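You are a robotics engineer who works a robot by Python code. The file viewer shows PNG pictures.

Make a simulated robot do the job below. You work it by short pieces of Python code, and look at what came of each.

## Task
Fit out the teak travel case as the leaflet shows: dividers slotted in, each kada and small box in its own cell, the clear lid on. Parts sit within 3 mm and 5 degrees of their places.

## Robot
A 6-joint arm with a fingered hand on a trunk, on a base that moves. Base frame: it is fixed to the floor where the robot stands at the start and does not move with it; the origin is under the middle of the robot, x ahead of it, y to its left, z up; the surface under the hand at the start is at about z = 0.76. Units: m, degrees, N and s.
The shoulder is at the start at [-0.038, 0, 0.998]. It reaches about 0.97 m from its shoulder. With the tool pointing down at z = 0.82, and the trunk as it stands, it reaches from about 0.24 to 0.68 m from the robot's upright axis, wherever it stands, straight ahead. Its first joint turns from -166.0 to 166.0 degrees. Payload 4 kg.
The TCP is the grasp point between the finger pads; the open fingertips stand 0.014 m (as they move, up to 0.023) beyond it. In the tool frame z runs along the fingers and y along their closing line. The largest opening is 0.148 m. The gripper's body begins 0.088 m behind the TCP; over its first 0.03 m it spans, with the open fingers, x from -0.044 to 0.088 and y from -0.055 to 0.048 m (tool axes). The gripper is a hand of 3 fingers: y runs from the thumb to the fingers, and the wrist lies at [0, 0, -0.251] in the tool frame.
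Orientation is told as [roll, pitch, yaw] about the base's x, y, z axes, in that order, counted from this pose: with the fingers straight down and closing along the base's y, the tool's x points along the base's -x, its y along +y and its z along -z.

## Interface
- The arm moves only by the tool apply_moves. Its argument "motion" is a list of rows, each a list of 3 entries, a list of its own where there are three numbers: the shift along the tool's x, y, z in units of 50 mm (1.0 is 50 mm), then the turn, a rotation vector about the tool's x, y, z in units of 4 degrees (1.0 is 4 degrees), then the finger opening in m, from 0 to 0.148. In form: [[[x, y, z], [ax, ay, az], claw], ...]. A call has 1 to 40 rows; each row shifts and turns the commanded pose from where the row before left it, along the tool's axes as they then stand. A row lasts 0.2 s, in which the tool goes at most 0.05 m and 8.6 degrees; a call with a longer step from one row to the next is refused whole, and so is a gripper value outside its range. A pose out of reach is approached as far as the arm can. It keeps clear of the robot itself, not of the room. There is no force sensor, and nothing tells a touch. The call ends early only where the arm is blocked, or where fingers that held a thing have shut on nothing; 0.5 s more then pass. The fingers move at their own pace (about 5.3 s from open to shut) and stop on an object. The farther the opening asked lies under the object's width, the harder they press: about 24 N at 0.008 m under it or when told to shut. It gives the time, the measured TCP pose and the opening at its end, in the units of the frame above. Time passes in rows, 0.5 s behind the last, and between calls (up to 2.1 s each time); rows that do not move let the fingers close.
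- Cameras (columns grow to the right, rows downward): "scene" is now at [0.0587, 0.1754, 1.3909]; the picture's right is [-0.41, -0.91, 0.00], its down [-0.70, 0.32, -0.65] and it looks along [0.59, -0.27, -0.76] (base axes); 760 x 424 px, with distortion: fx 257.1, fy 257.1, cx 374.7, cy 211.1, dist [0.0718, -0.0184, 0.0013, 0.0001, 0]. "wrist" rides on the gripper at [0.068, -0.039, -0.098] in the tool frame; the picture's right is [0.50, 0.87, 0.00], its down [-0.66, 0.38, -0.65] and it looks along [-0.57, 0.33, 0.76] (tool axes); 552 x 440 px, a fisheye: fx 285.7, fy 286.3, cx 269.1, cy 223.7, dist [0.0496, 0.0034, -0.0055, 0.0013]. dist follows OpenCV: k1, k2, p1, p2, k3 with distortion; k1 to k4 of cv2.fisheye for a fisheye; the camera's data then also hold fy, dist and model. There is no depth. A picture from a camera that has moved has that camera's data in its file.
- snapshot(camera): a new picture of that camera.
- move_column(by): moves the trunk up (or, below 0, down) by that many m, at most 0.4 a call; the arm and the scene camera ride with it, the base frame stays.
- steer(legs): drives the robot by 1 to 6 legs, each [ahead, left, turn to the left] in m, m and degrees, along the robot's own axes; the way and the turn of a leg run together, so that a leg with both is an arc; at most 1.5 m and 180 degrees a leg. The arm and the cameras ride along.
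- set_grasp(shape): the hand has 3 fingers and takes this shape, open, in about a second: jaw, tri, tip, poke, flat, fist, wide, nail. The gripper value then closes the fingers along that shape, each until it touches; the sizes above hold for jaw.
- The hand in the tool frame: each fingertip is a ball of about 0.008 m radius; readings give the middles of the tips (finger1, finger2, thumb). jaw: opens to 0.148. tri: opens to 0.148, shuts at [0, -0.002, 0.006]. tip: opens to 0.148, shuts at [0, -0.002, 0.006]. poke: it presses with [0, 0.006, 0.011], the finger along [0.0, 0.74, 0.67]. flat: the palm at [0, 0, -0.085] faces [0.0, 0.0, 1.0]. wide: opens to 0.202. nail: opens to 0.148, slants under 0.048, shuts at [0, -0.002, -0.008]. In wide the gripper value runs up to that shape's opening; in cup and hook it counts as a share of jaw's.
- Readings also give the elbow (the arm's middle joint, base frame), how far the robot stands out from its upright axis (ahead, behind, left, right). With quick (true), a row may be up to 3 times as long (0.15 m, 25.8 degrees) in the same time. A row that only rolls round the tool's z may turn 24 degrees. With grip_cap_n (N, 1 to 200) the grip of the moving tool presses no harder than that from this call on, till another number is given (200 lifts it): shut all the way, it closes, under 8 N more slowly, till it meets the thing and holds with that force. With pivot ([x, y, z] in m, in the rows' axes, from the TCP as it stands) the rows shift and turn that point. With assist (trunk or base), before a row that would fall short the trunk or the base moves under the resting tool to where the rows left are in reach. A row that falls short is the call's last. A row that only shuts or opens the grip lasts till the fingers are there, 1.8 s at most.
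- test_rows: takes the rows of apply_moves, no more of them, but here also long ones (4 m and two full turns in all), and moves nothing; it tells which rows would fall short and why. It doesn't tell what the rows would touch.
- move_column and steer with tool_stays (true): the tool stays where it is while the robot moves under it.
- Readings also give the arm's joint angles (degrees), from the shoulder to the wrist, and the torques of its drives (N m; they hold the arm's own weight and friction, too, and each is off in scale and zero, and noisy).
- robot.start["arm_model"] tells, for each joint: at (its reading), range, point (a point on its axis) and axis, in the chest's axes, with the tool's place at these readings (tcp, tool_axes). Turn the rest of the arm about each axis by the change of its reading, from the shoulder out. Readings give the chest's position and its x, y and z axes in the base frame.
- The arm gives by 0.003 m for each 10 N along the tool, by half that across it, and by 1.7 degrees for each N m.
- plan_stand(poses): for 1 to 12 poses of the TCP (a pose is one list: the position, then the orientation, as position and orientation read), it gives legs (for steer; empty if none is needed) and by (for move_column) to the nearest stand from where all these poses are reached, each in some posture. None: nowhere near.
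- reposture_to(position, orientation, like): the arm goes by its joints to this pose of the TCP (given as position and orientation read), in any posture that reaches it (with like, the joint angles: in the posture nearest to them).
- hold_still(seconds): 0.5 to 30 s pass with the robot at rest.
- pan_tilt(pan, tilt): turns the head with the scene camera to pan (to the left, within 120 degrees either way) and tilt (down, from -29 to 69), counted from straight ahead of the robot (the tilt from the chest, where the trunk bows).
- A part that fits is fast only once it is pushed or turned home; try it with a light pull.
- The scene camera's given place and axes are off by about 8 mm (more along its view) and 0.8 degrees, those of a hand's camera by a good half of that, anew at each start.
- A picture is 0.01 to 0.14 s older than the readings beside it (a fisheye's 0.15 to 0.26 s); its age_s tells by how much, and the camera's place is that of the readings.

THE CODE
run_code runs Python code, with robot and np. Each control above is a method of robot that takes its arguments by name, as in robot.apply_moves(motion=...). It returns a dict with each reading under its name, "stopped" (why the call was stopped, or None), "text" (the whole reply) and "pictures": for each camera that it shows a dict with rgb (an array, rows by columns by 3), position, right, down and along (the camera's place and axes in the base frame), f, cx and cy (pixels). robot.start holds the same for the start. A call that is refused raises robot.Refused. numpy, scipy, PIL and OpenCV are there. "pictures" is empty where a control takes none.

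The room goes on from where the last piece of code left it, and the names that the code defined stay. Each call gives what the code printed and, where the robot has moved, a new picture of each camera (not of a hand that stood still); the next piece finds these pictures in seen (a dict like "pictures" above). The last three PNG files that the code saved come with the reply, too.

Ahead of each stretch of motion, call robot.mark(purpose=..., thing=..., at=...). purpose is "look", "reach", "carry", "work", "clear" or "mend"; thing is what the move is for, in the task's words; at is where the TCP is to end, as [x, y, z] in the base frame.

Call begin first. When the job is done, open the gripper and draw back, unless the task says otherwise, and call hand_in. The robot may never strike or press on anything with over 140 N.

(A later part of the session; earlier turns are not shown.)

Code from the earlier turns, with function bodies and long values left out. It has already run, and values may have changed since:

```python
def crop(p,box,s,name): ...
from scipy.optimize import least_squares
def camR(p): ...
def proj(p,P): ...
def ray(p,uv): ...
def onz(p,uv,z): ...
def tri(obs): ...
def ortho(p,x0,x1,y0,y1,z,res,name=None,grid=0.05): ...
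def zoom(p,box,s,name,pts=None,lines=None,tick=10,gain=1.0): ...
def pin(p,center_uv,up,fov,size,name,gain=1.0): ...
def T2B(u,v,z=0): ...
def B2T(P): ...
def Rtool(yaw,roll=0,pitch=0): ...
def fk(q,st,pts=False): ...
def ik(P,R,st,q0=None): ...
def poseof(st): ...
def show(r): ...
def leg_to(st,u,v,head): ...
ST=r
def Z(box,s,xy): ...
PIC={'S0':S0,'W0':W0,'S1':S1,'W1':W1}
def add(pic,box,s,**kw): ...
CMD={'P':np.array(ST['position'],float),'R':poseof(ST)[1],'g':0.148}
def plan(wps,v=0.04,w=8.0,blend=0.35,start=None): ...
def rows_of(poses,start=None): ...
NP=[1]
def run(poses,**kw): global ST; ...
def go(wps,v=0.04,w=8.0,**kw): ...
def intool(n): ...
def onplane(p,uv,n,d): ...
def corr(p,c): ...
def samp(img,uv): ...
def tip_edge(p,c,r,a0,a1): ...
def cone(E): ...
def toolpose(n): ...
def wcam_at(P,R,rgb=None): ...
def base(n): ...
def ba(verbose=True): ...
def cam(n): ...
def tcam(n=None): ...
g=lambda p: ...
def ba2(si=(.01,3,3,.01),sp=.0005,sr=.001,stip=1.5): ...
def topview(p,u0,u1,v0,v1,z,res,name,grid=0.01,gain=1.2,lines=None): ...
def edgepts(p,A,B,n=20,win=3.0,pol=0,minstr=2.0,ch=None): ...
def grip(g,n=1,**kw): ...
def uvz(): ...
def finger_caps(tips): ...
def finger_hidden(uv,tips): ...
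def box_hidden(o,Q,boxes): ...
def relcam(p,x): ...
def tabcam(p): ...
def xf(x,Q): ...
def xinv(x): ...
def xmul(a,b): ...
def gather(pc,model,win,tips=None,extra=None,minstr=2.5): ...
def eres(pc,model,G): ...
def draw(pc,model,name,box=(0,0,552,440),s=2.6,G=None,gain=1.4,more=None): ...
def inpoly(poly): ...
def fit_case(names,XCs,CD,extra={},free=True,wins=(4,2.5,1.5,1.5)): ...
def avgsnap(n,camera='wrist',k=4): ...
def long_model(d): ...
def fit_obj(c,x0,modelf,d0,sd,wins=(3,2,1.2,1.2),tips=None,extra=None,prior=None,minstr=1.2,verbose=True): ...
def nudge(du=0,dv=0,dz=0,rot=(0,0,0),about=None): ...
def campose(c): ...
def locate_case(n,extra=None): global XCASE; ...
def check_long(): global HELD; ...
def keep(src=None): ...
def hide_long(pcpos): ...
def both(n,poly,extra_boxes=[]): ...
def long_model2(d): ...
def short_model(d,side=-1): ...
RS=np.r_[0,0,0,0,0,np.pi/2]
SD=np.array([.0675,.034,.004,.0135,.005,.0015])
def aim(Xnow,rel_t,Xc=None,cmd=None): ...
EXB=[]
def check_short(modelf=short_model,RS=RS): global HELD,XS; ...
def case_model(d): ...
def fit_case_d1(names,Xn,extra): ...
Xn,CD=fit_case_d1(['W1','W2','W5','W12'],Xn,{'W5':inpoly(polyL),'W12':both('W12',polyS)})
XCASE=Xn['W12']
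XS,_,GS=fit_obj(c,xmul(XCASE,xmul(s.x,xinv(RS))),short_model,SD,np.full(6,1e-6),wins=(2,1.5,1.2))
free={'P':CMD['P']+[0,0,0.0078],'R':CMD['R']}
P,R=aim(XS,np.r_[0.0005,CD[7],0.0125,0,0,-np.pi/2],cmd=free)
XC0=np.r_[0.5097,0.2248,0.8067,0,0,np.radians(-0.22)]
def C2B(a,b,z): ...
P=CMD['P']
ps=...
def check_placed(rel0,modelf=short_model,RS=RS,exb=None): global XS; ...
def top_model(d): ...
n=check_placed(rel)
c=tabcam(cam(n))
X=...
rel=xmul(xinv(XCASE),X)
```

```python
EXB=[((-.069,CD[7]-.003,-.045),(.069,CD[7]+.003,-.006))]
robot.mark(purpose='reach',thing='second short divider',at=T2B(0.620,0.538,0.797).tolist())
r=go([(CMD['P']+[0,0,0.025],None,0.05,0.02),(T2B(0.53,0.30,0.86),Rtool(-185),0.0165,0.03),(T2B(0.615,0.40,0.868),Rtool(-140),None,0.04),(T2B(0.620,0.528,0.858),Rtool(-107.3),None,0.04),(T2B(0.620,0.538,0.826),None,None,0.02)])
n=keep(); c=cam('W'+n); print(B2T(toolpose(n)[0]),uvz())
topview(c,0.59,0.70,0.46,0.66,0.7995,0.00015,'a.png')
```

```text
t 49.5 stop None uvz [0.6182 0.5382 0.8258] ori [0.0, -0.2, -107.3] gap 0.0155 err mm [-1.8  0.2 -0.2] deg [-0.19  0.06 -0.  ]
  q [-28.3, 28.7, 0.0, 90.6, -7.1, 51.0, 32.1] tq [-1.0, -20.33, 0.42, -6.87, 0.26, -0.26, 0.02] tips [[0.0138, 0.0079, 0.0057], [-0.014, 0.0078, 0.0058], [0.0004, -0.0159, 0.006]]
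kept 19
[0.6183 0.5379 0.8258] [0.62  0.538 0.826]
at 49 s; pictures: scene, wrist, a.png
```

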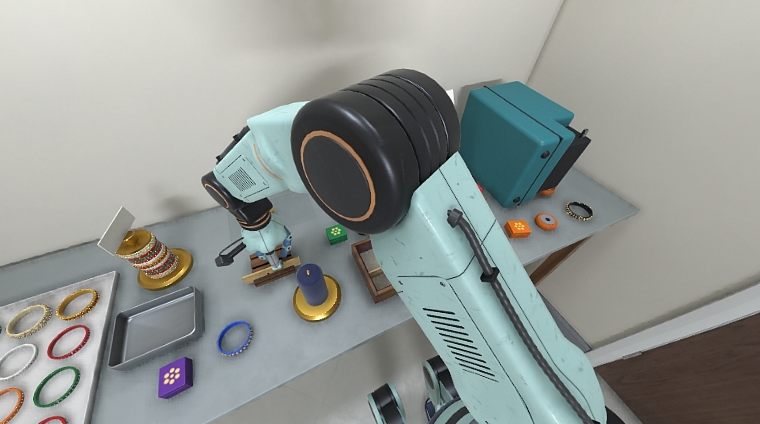

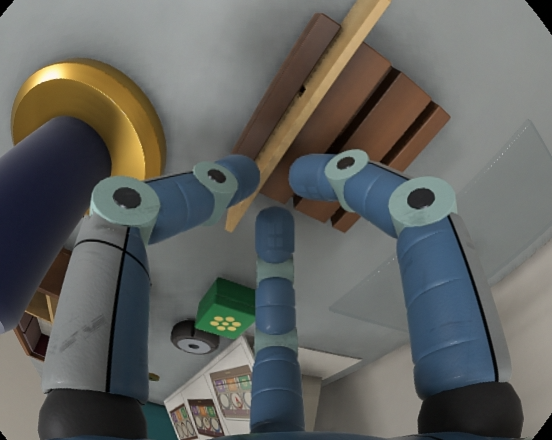

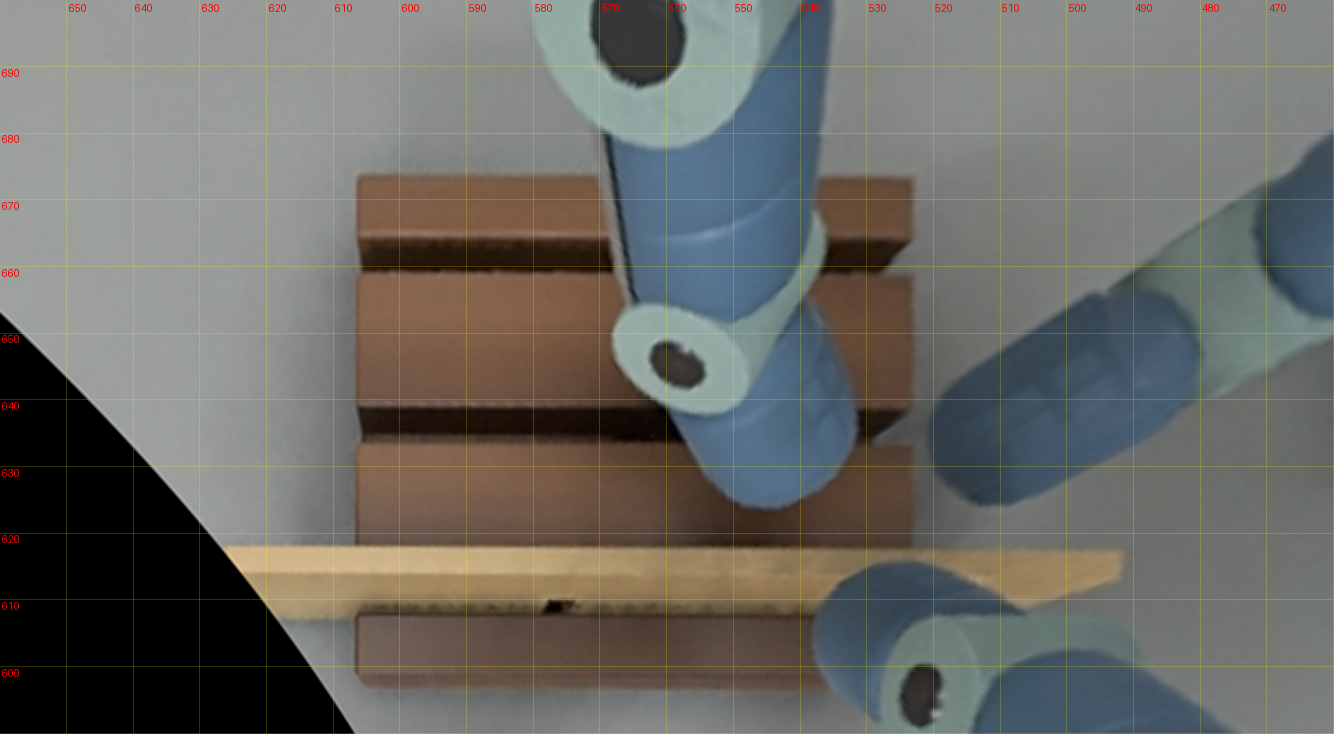

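```python
ps=plan([(T2B(0.620,0.538,0.796),None,0.0165,0.012)])
r=run(ps+[(ps[-1][0],ps[-1][1],0.0165),(ps[-1][0],ps[-1][1],0.0),(ps[-1][0],ps[-1][1],0.0)])
if r['finger_gap']>0.0025:
    tgt=C2B(19.5,-37.5,39)
    robot.mark(purpose='carry',thing='second short divider',at=C2B(19.5,-37.5,-11).tolist())
    r=go([(T2B(0.620,0.538,0.828),None,None,0.012),(T2B(0.62,0.52,0.865),None,None,0.025),(T2B(0.605,0.36,0.87),Rtool(-72),None,0.038),(T2B(0.555,0.235,0.868),Rtool(-32),None,0.034),(tgt+[0,0,0.014],Rtool(-17.2),None,0.025),(tgt,None,None,0.012)])
n='W'+keep(); avgsnap(n)
zoom(PIC[n],(190,180,300,300),9,'b.png',gain=1.6)
zoom(PIC[n],(260,0,440,190),7,'c.png',gain=1.6)
```

```text
t 52.2 stop None uvz [0.6183 0.5386 0.7934] ori [0.0, -0.2, -107.3] gap 0.0037 err mm [-1.7  0.6 -2.6] deg [-0.19  0.06 -0.  ]
  q [-28.0, 31.4, 0.0, 91.5, -7.4, 47.3, 32.4] tq [-1.32, -21.21, 0.69, -6.95, 0.11, -0.23, 0.02] tips [[0.005, 0.0041, 0.0055], [-0.0058, 0.0039, 0.0039], [0.0002, -0.0093, 0.0053]]
t 56.5 stop None uvz [0.5294 0.185  0.8452] ori [0.0, 0.2, -17.5] gap 0.0037 err mm [ 0.3 -2.3 -0.5] deg [ 0.06  0.19 -0.3 ]
  q [14.7, 9.7, 0.0, 118.9, 4.2, 40.6, -107.8] tq [0.55, -14.88, 0.62, -6.14, 0.05, -0.2, 0.05] tips [[0.005, 0.0041, 0.0055], [-0.0058, 0.0039, 0.0039], [0.0002, -0.0093, 0.0053]]
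kept 20
at 57 s; pictures: scene, wrist, b.png, c.png
```

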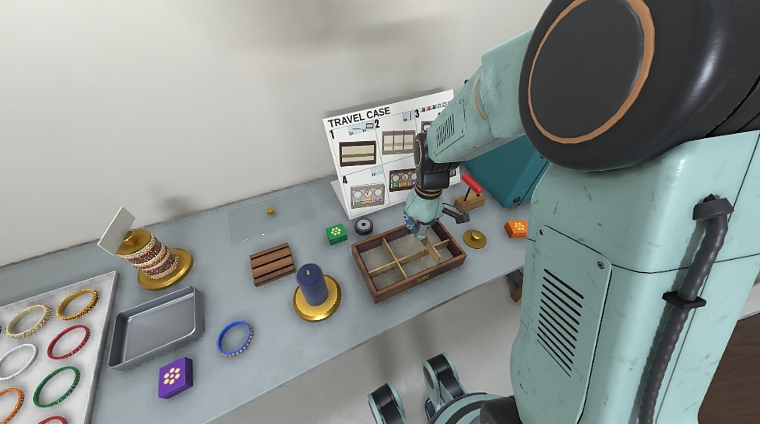

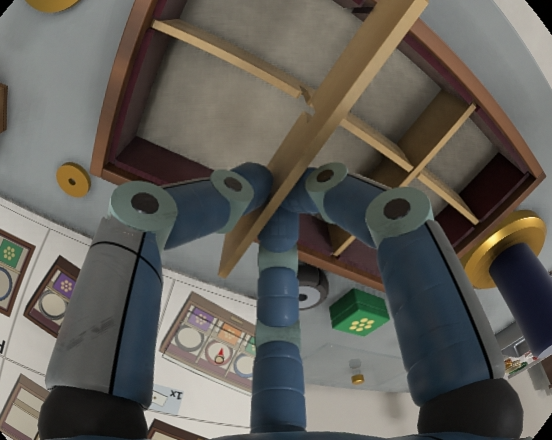

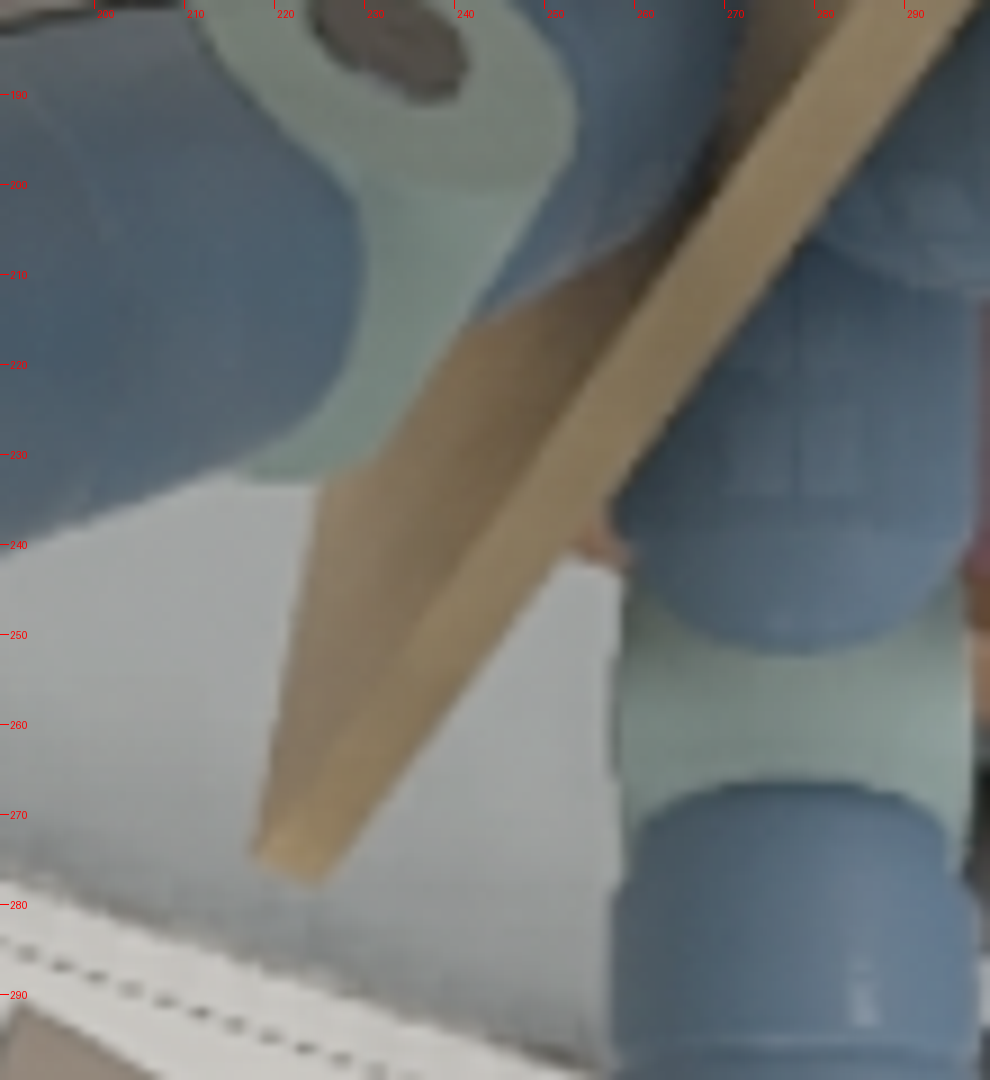

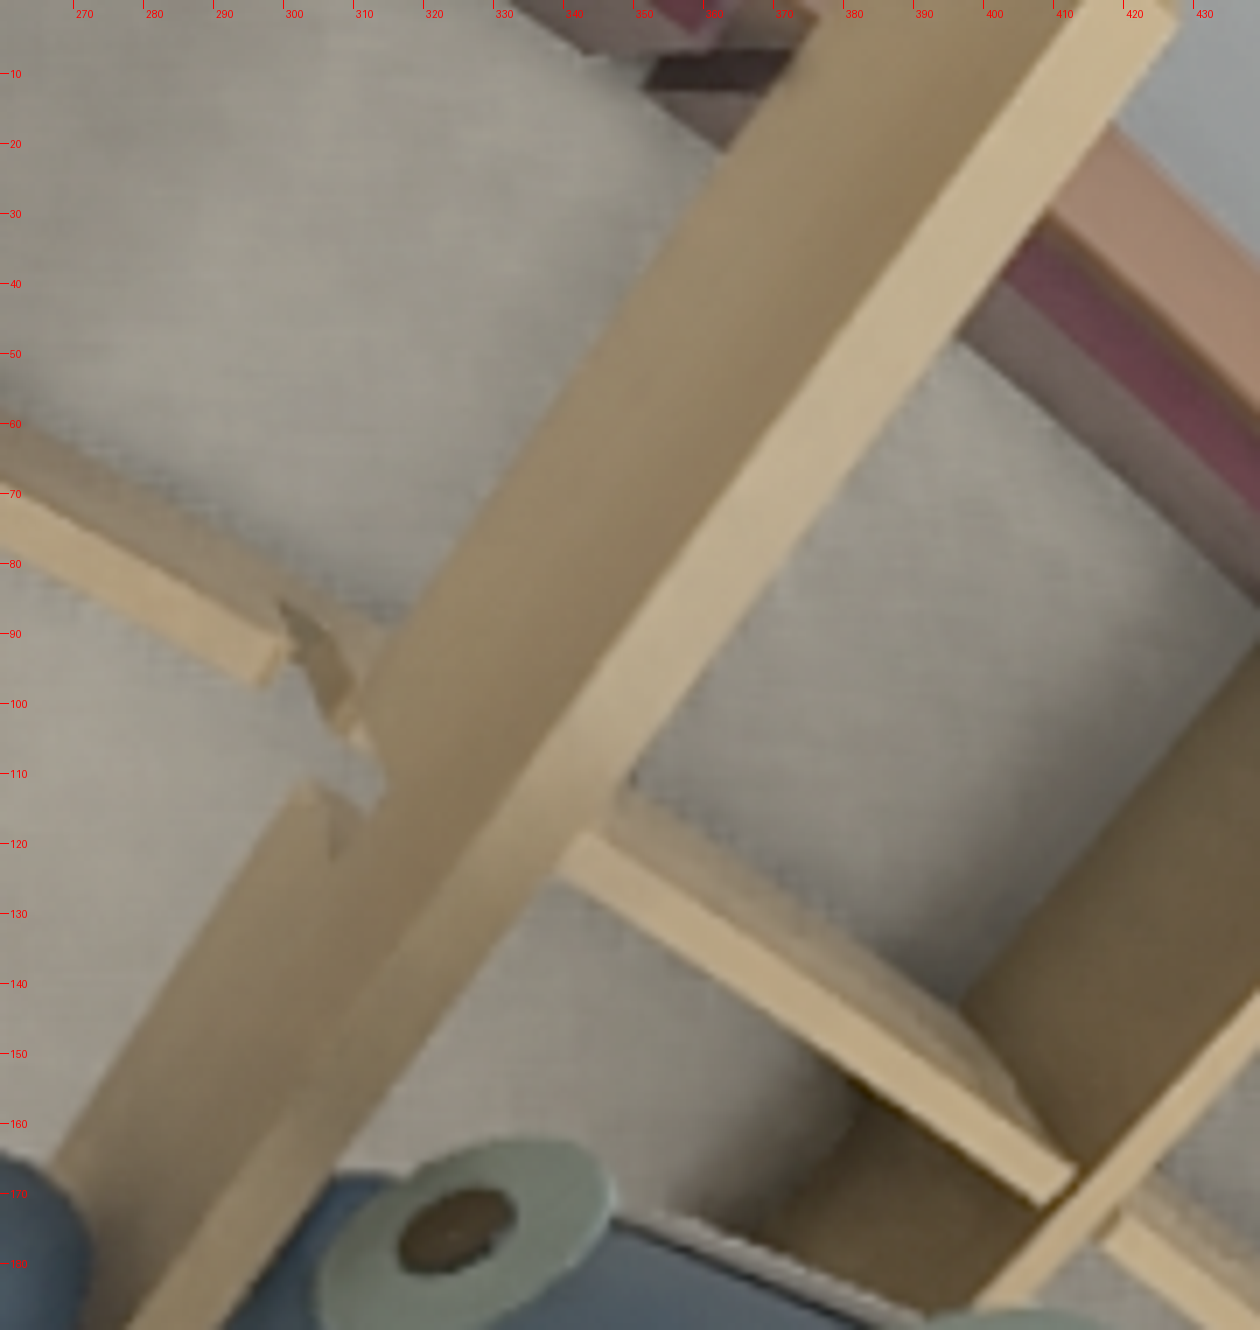

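```python
def short_model2(d):
    L,H,t,nb,nw,ch=d; h=t/2; S=[]
    S+=[((h,-L+.005,0),(h,L-.004,0),60),((-h,-L+.005,0),(-h,L-.006,0),50)]
    S+=[((-h,-.011,-H),(-h,nb-.006,-H),12),((-h,nb+.01,-H),(-h,L-.004,-H),24),((-h,-L,-.003),(-h,-L,-H+.008),14),((-h*.4,-L+ch,0),(h*.4,-L+ch,0),3)]
    S+=[((h*.3,L-ch,0),(h*.7,L-ch,0),2),((-h*.5,nb-nw/2,-H+ch),(h*.4,nb-nw/2,-H+ch),4),((-h,nb-nw*.1,-.017),(-h,nb+nw*.35,-.017),3)]
    return S,[]
polyS=np.array([(372,-5),(433,-5),(226,280),(215,275),(223,230)],np.float32); RS2=np.r_[0,0,0,0,0,-np.pi/2]
c=tabcam(cam(n)); tp=B2T(toolpose(n[1:])[0])
kp=[((.002,-.066,0),Z((190,180),9,(322,888))),((-.002,-.066,0),Z((190,180),9,(250,860))),((.002,.066,0),Z((260,0),7,(1172,33))),((.002,.0675,-.0015),Z((260,0),7,(1180,12))),((-.002,.011,-.017),Z((260,0),7,(332,860))),((-.002,.016,-.017),Z((260,0),7,(387,783))),((-.002,.011,-.0325),Z((260,0),7,(312,778)))]
s=least_squares(lambda x:np.concatenate([proj(relcam(c,x),np.array(P))-uv for P,uv in kp]),np.r_[tp+[-.02,-.003,.004],0,0,np.pi/2]); print(s.x,s.fun,tp)
XS,_,GS=fit_obj(c,s.x,short_model2,SD,np.full(6,1e-6),wins=(2,1.5,1.2)); HELD=xmul(xinv(campose(c)),XS)
_cm2=case_model; NDIV=[1]
def case_model(d):
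    S,bx=_cm2(d); sa,sb=d[6],d[7]; z=-.0068
    for e in(-1,1):
        for b0,b1 in((-.115,-.047),(-.034,.034),(.047,.115)): S.append(((sa+e*.002,b0,z),(sa+e*.002,b1,z),8))
        for k in([1],[1,-1])[NDIV[0]-1]:
            for a0,a1 in((-.062,-.019),(-.008,.062)): S.append(((a0,k*sb+e*.002,z),(a1,k*sb+e*.002,z),7))
    return S,bx
def both(n,poly,extra_boxes=[]):
    o=relcam(tabcam(cam(n)),XCASE)['position']; bx=[((CD[6]-.003,-.123,-.045),(CD[6]+.003,.123,-.0068))]+extra_boxes
    return lambda Q,uv:(inpoly(poly)(Q,uv) if poly is not None else np.zeros(len(Q),bool))|box_hidden(o,Q,bx)
EXB=[((-.069,CD[7]-.003,-.045),(.069,CD[7]+.003,-.0068))]
XCASE=XC0.copy(); G=locate_case(n,both(n,polyS,EXB)); rel=xmul(xinv(XCASE),XS)
print(' in case',rel[:3]*1000,np.degrees(xmul(rel,RS2)[3:]),'bottom',xf(rel,np.array([[0,-SD[0],-SD[1]],[0,SD[0],-SD[1]]])).ravel()*1000)
draw(relcam(c,XCASE),case_model(CD),'a.png',G=G)
draw(relcam(c,XS),short_model2(SD),'b.png',box=(200,0,440,290),s=4.5,G=GS)
```

```text
[ 0.508   0.1827  0.8516  0.0176 -0.0313  1.5629] [-0.2322 -0.1009  0.0732  0.0455  0.2845  0.2875 -0.4002 -0.3799  0.4308  0.079   0.0035  0.2827 -0.1861 -0.2344] [0.529  0.1853 0.8454]
pose [507.93 182.97 851.03] [ 0.32 -1.49 89.56] sd [0.1  0.1  0.25] [0.21 0.12 0.07] dims [67.5 34.   4.  13.5  5.   1.5] 170 med 0.12
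W20 [510.4 224.8 804.4] [ 0.04 -0.5  -0.36] 171 med 0.21
 in case [ -1.7526 -41.8111  46.6714] [ 1.1151 -0.2388 -0.0801] bottom [ 65.8889 -41.2467  12.9584 -69.1098 -41.0524  12.3978]
at 57 s; pictures: a.png, b.png
```

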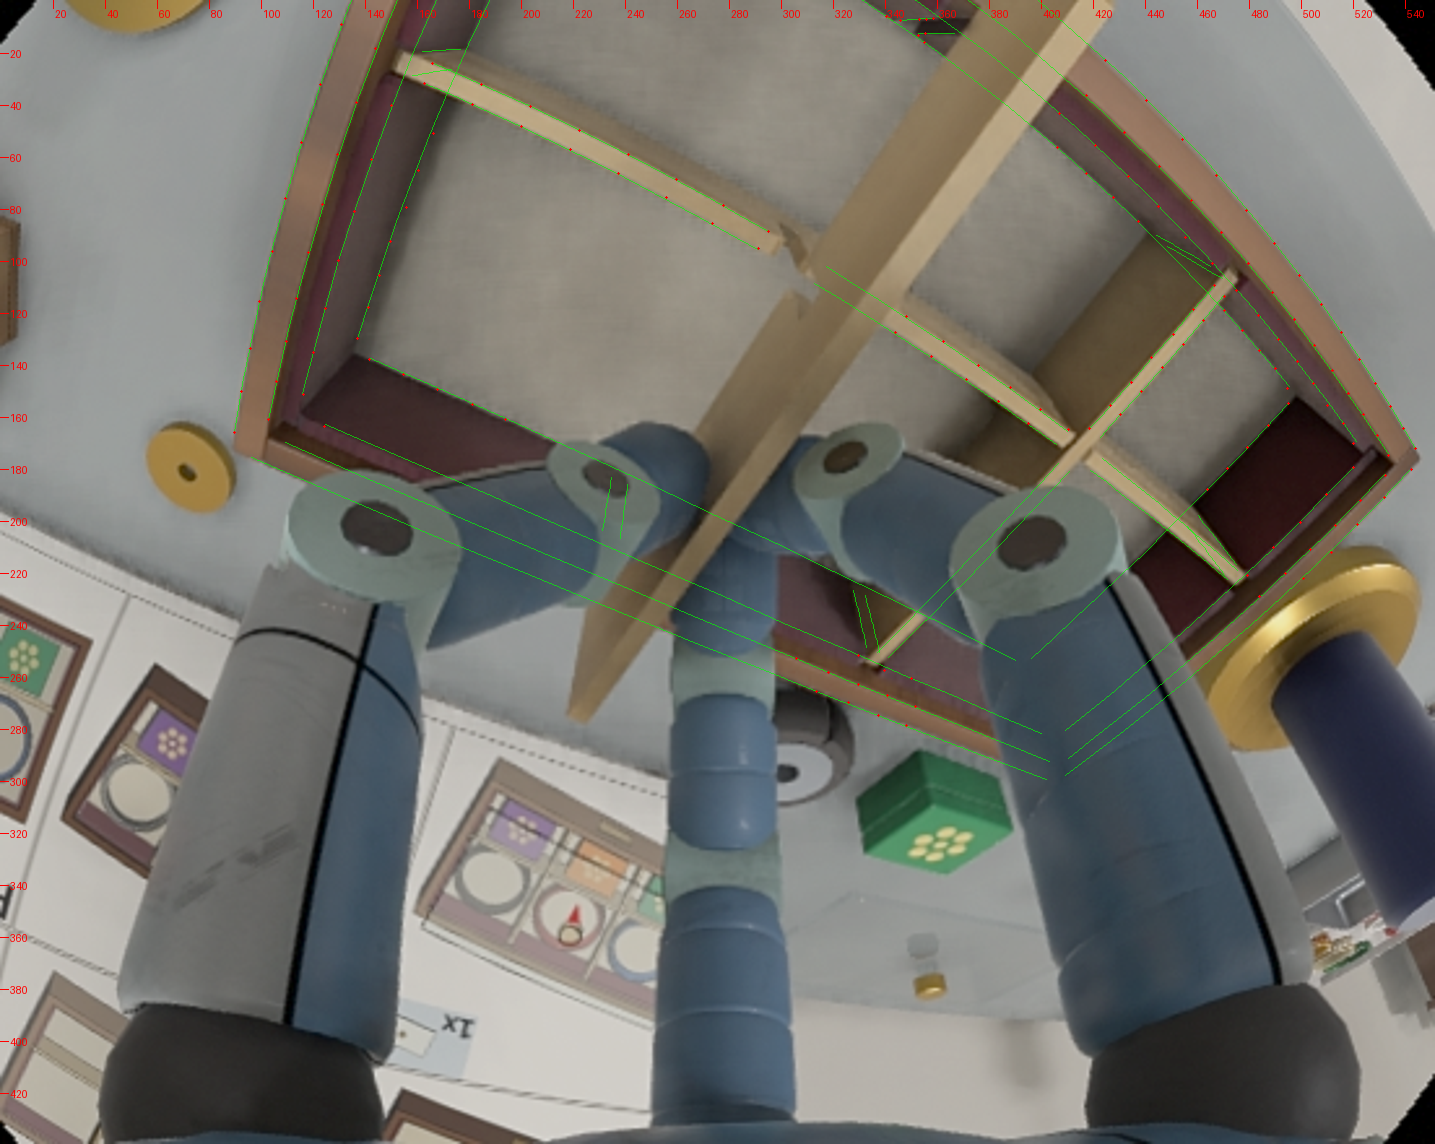

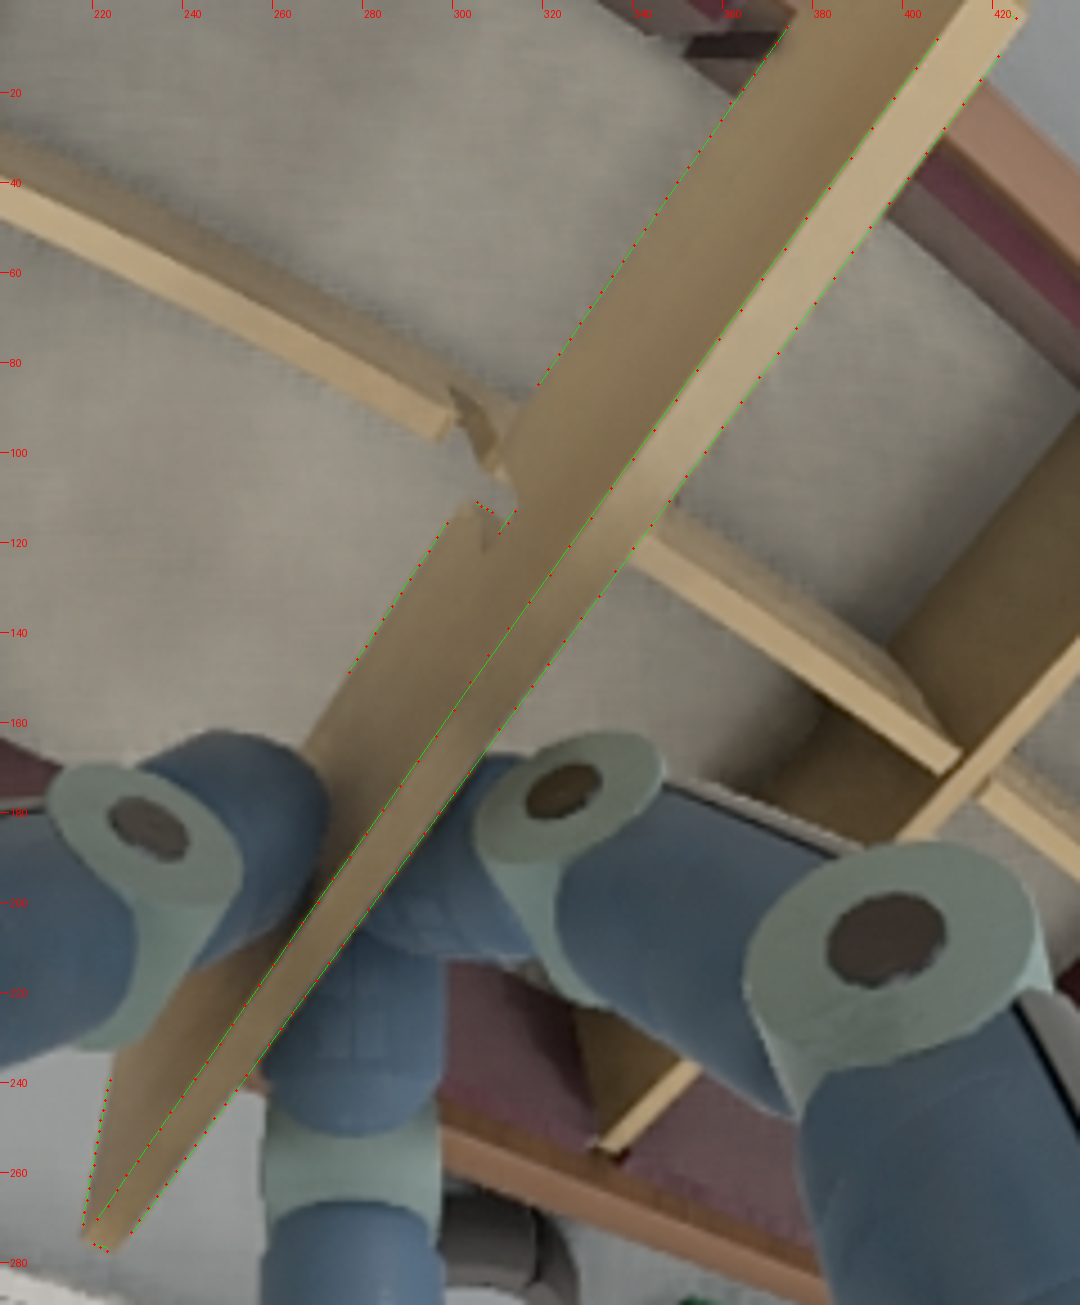

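```python
P,R=aim(XS,np.r_[0.0003,-CD[7],0.034,0,0,np.pi/2]); print(B2T(P-CMD['P'])*1000)
r=go([(P,R,None,0.006)]); rel=check_short(short_model2,RS2)
```

```text
[  2.1447   1.3982 -12.8242]
t 57.6 stop None uvz [0.5314 0.1875 0.8338] ori [-1.3, 0.3, -16.9] gap 0.0037 err mm [ 0.2 -1.2  0.9] deg [-0.16  0.11  0.23]
  q [13.6, 11.1, 0.0, 119.2, 2.3, 38.5, -105.8] tq [1.14, -14.81, 0.52, -6.34, 0.06, -0.1, 0.08] tips [[0.005, 0.0041, 0.0055], [-0.0058, 0.0039, 0.0039], [0.0002, -0.0087, 0.0048]]
kept 21
pose [510.4  185.34 839.19] [-0.65 -0.56 90.09] sd [0.1  0.07 0.18] [0.18 0.12 0.06] dims [67.5 34.   4.  13.5  5.   1.5] 170 med 0.13
W21 [510.3 225.1 806.1] [-0.37 -0.28 -0.22] 156 med 0.2
 in case [  0.4046 -39.9628  32.7934] [ 0.3203 -0.4961  0.316 ] bottom [ 68.1949 -39.4012  -0.6194 -66.798  -40.1426  -1.7903]
at 58 s; pictures: scene, wrist, a.png
```

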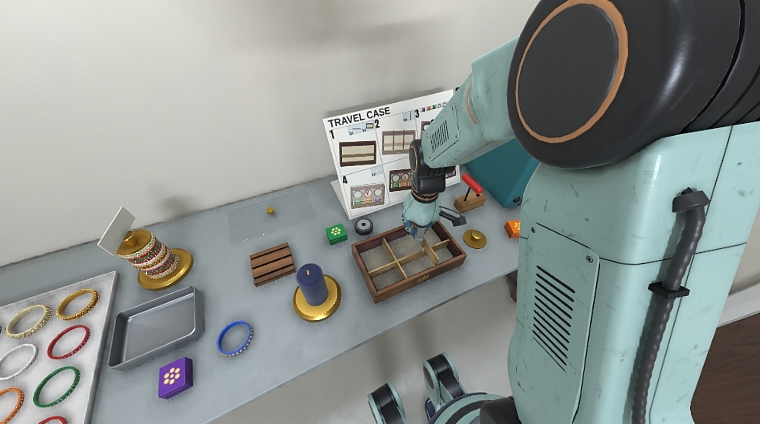

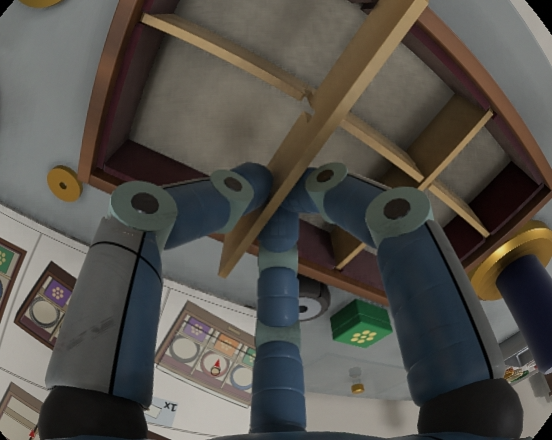

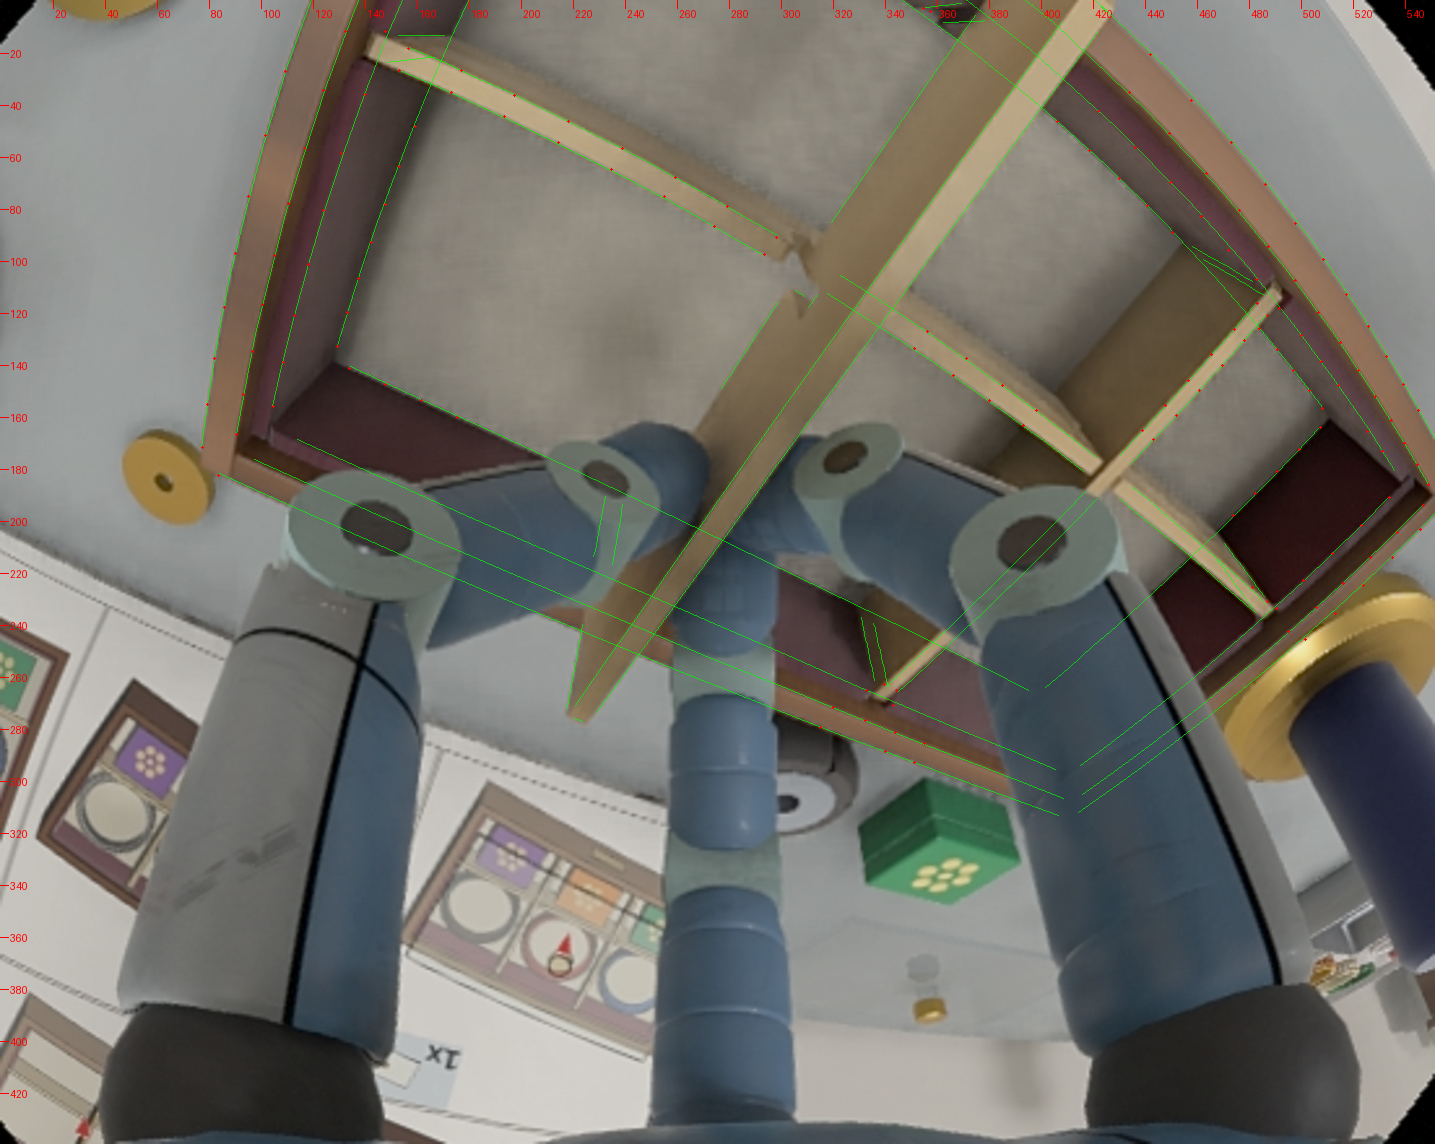

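```python
r=go([(*nudge(0,-0.5,-3,(0,0,-0.15)),None,0.003),(*nudge(-0.2,-0.5,-19,(0,0,-0.15)),None,0.005)]); rel=check_short(short_model2,RS2)
zoom(PIC['W%d'%NP[0]],(270,70,370,160),10,'b.png',gain=1.6)
```

```text
t 59.3 stop None uvz [0.5309 0.1874 0.8158] ori [-1.2, 0.3, -17.4] gap 0.0037 err mm [-0.1 -0.7  1.9] deg [-0.06  0.08 -0.12]
  q [13.5, 13.2, 0.0, 119.9, 2.4, 35.8, -105.4] tq [1.49, -14.84, 0.47, -5.62, 0.15, -0.25, 0.01] tips [[0.005, 0.0041, 0.0055], [-0.0058, 0.0039, 0.0039], [0.0002, -0.0087, 0.0048]]
kept 22
pose [510.84 184.9  820.96] [-0.5  -0.53 89.65] sd [0.11 0.08 0.21] [0.21 0.13 0.07] dims [67.5 34.   4.  13.5  5.   1.5] 171 med 0.11
W22 [510.7 225.6 806. ] [ 0.08 -0.61 -0.23] 150 med 0.18
 in case [  0.4468 -40.6772  15.0402] [-0.0557 -0.0504 -0.1275] bottom [ 67.9765 -40.8604 -18.9004 -67.0231 -40.5601 -19.0192]
at 59 s; pictures: scene, wrist, a.png, b.png
```

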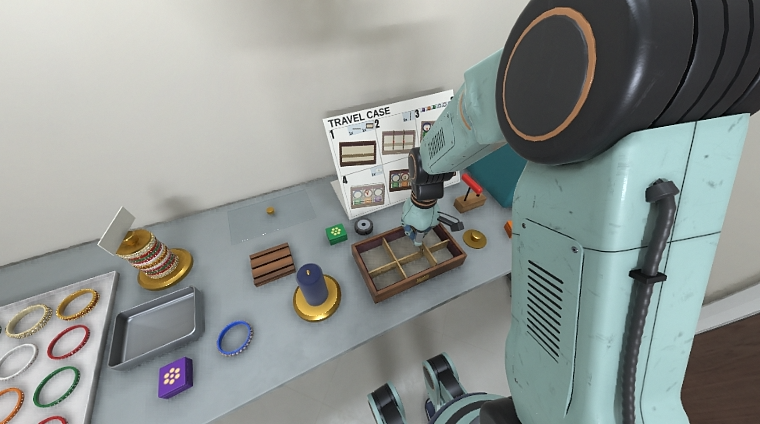

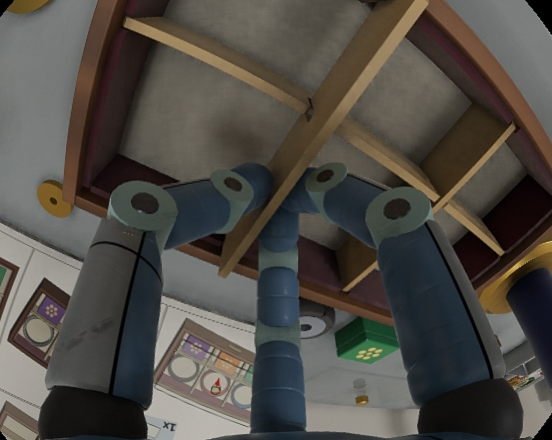

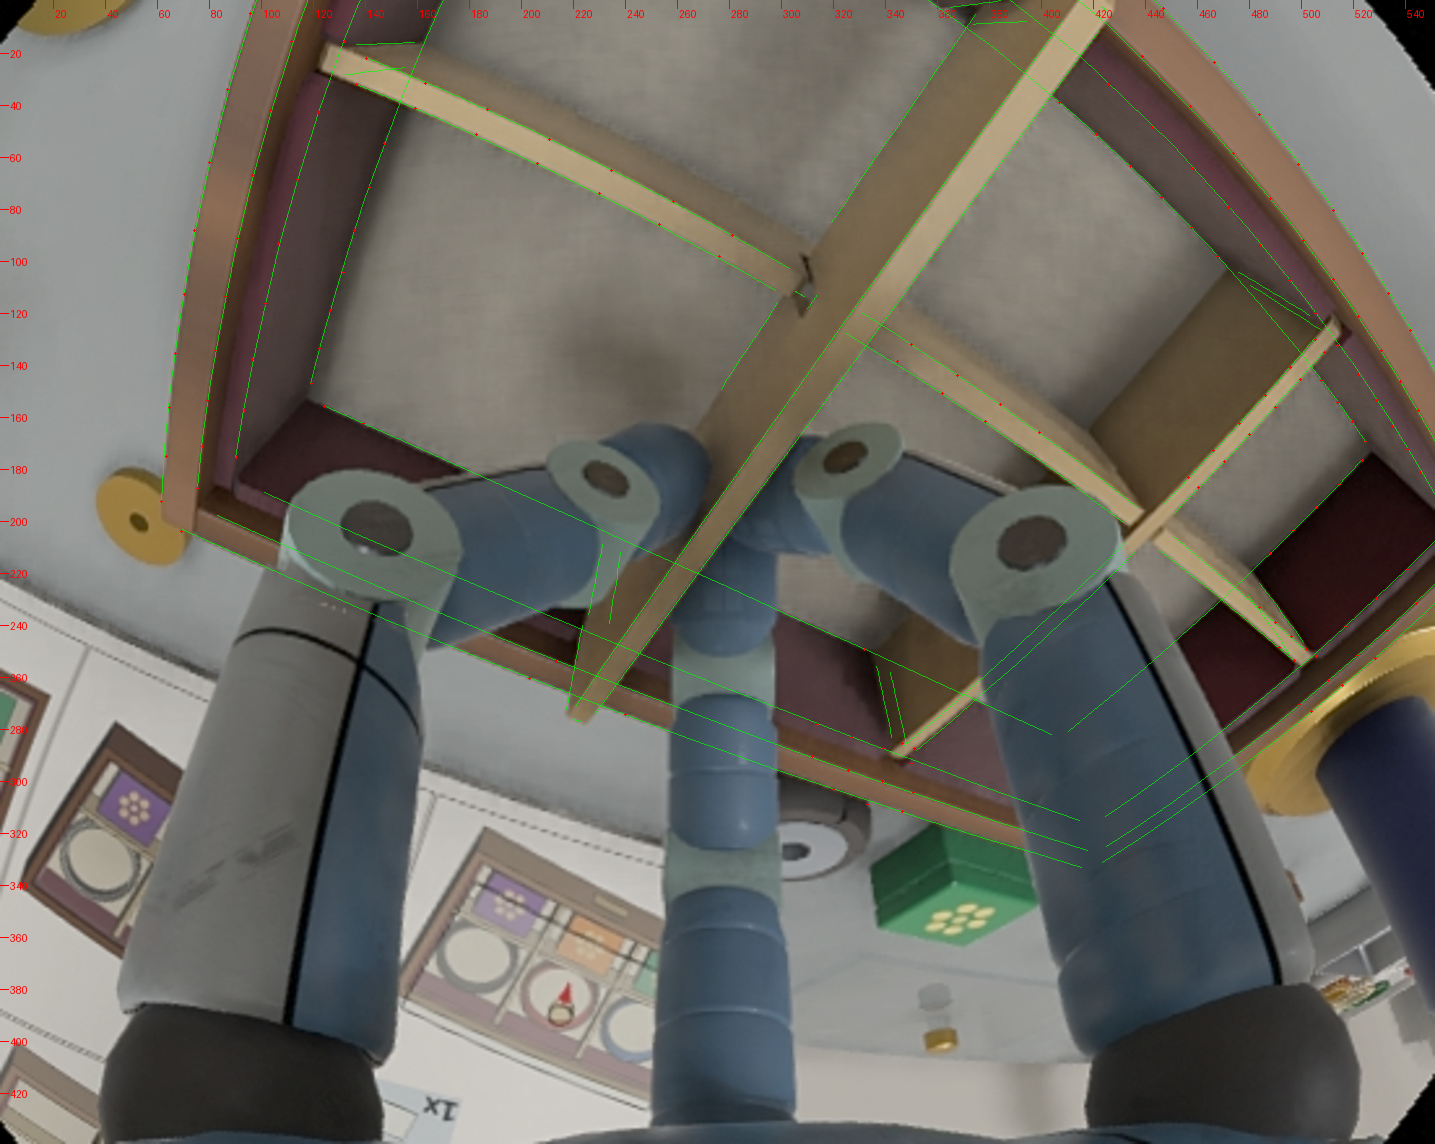

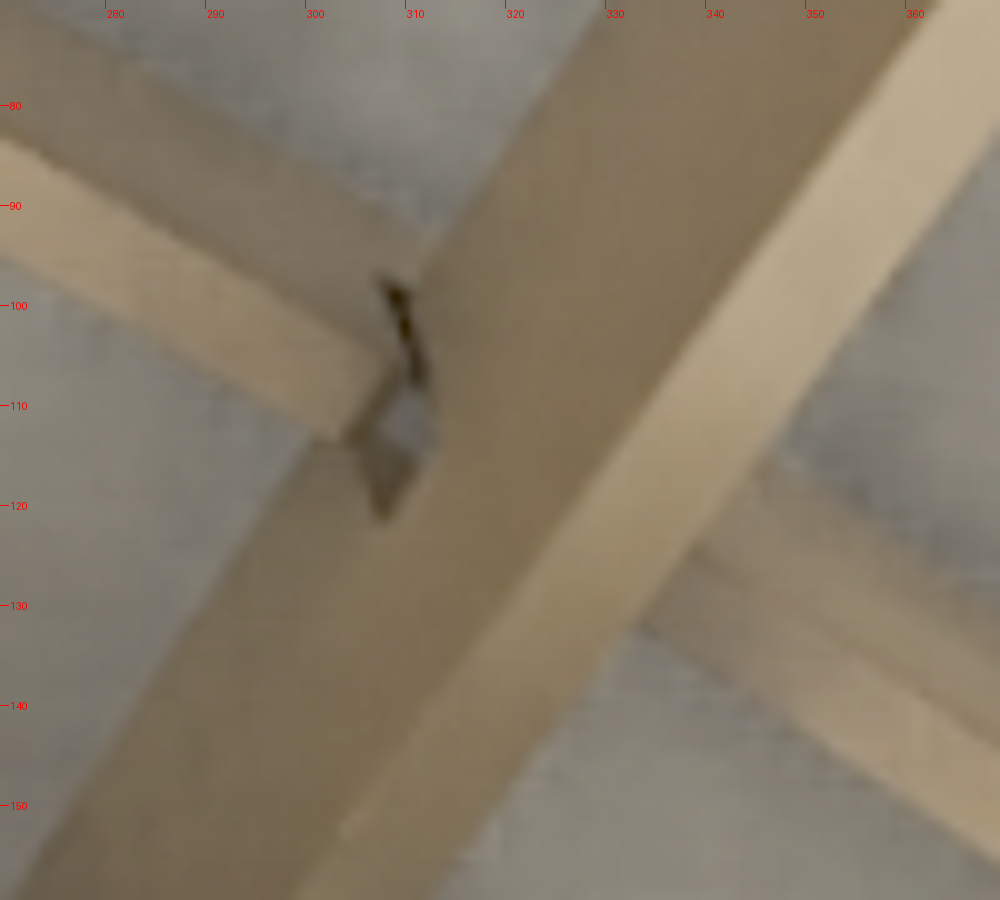

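```python
P0,R0=nudge(0,0.2,-22)
robot.mark(purpose='work',thing='second short divider',at=P0.tolist())
r=go([(*nudge(0,0.2,-9),None,0.003),(P0,R0,None,0.005)]); rel=check_short(short_model2,RS2)
if rel[2]<-0.005 and abs(np.degrees(xmul(rel,RS2)[4]))<1.2:
    r=run([(P0+[0,0,z/1000],R0,0.0) for z in(-1.5,-3,-4.5,-4.5,-2,0.5,2.5)]); rel=check_short(short_model2,RS2)
```

```text
t 60.9 stop None uvz [0.5309 0.1878 0.7928] ori [-1.3, 0.3, -17.5] gap 0.0039 err mm [-0.1 -0.5  0.9] deg [-0.16  0.11 -0.22]
  q [13.3, 15.9, 0.0, 120.6, 2.5, 32.4, -105.3] tq [0.02, -12.6, 0.49, -4.3, 0.24, -0.4, 0.01] tips [[0.005, 0.0041, 0.0055], [-0.0058, 0.0039, 0.0039], [0.0002, -0.0087, 0.0048]]
kept 23
pose [509.47 185.35 799.03] [-0.9  -0.27 89.47] sd [0.11 0.1  0.28] [0.22 0.14 0.08] dims [67.5 34.   4.  13.5  5.   1.5] 166 med 0.1
W23 [510.5 225.9 805.1] [-0.07 -0.62 -0.32] 141 med 0.21
 in case [ -0.8201 -40.5191  -6.0713] [-0.3296 -0.1344 -0.2045] bottom [ 66.7587 -40.9553 -39.9116 -68.2401 -40.4743 -40.2297]
t 62.6 stop None uvz [0.53   0.1882 0.7941] ori [-1.2, 0.2, -17.5] gap 0.0043 err mm [-1.  -0.1 -0.3] deg [-0.09 -0.02 -0.22]
  q [13.4, 15.9, 0.0, 120.4, 2.5, 32.6, -105.5] tq [1.13, -16.16, 0.61, -5.22, 0.19, -0.23, -0.03] tips [[0.0052, 0.0053, 0.0045], [-0.0049, 0.0046, 0.0038], [0.0002, -0.0087, 0.0048]]
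kept 24
pose [508.62 185.93 799.7 ] [-0.93 -0.35 89.58] sd [0.15 0.1  0.28] [0.22 0.12 0.07] dims [67.5 34.   4.  13.5  5.   1.5] 165 med 0.09
W24 [509.4 226.3 806.9] [ 0.08 -0.62 -0.24] 139 med 0.24
 in case [ -0.6782 -40.3403  -7.1616] [-0.4499 -0.2014 -0.1759] bottom [ 66.9402 -40.8138 -40.9222 -68.0584 -40.4012 -41.3984]
at 63 s; pictures: scene, wrist, a.png
```

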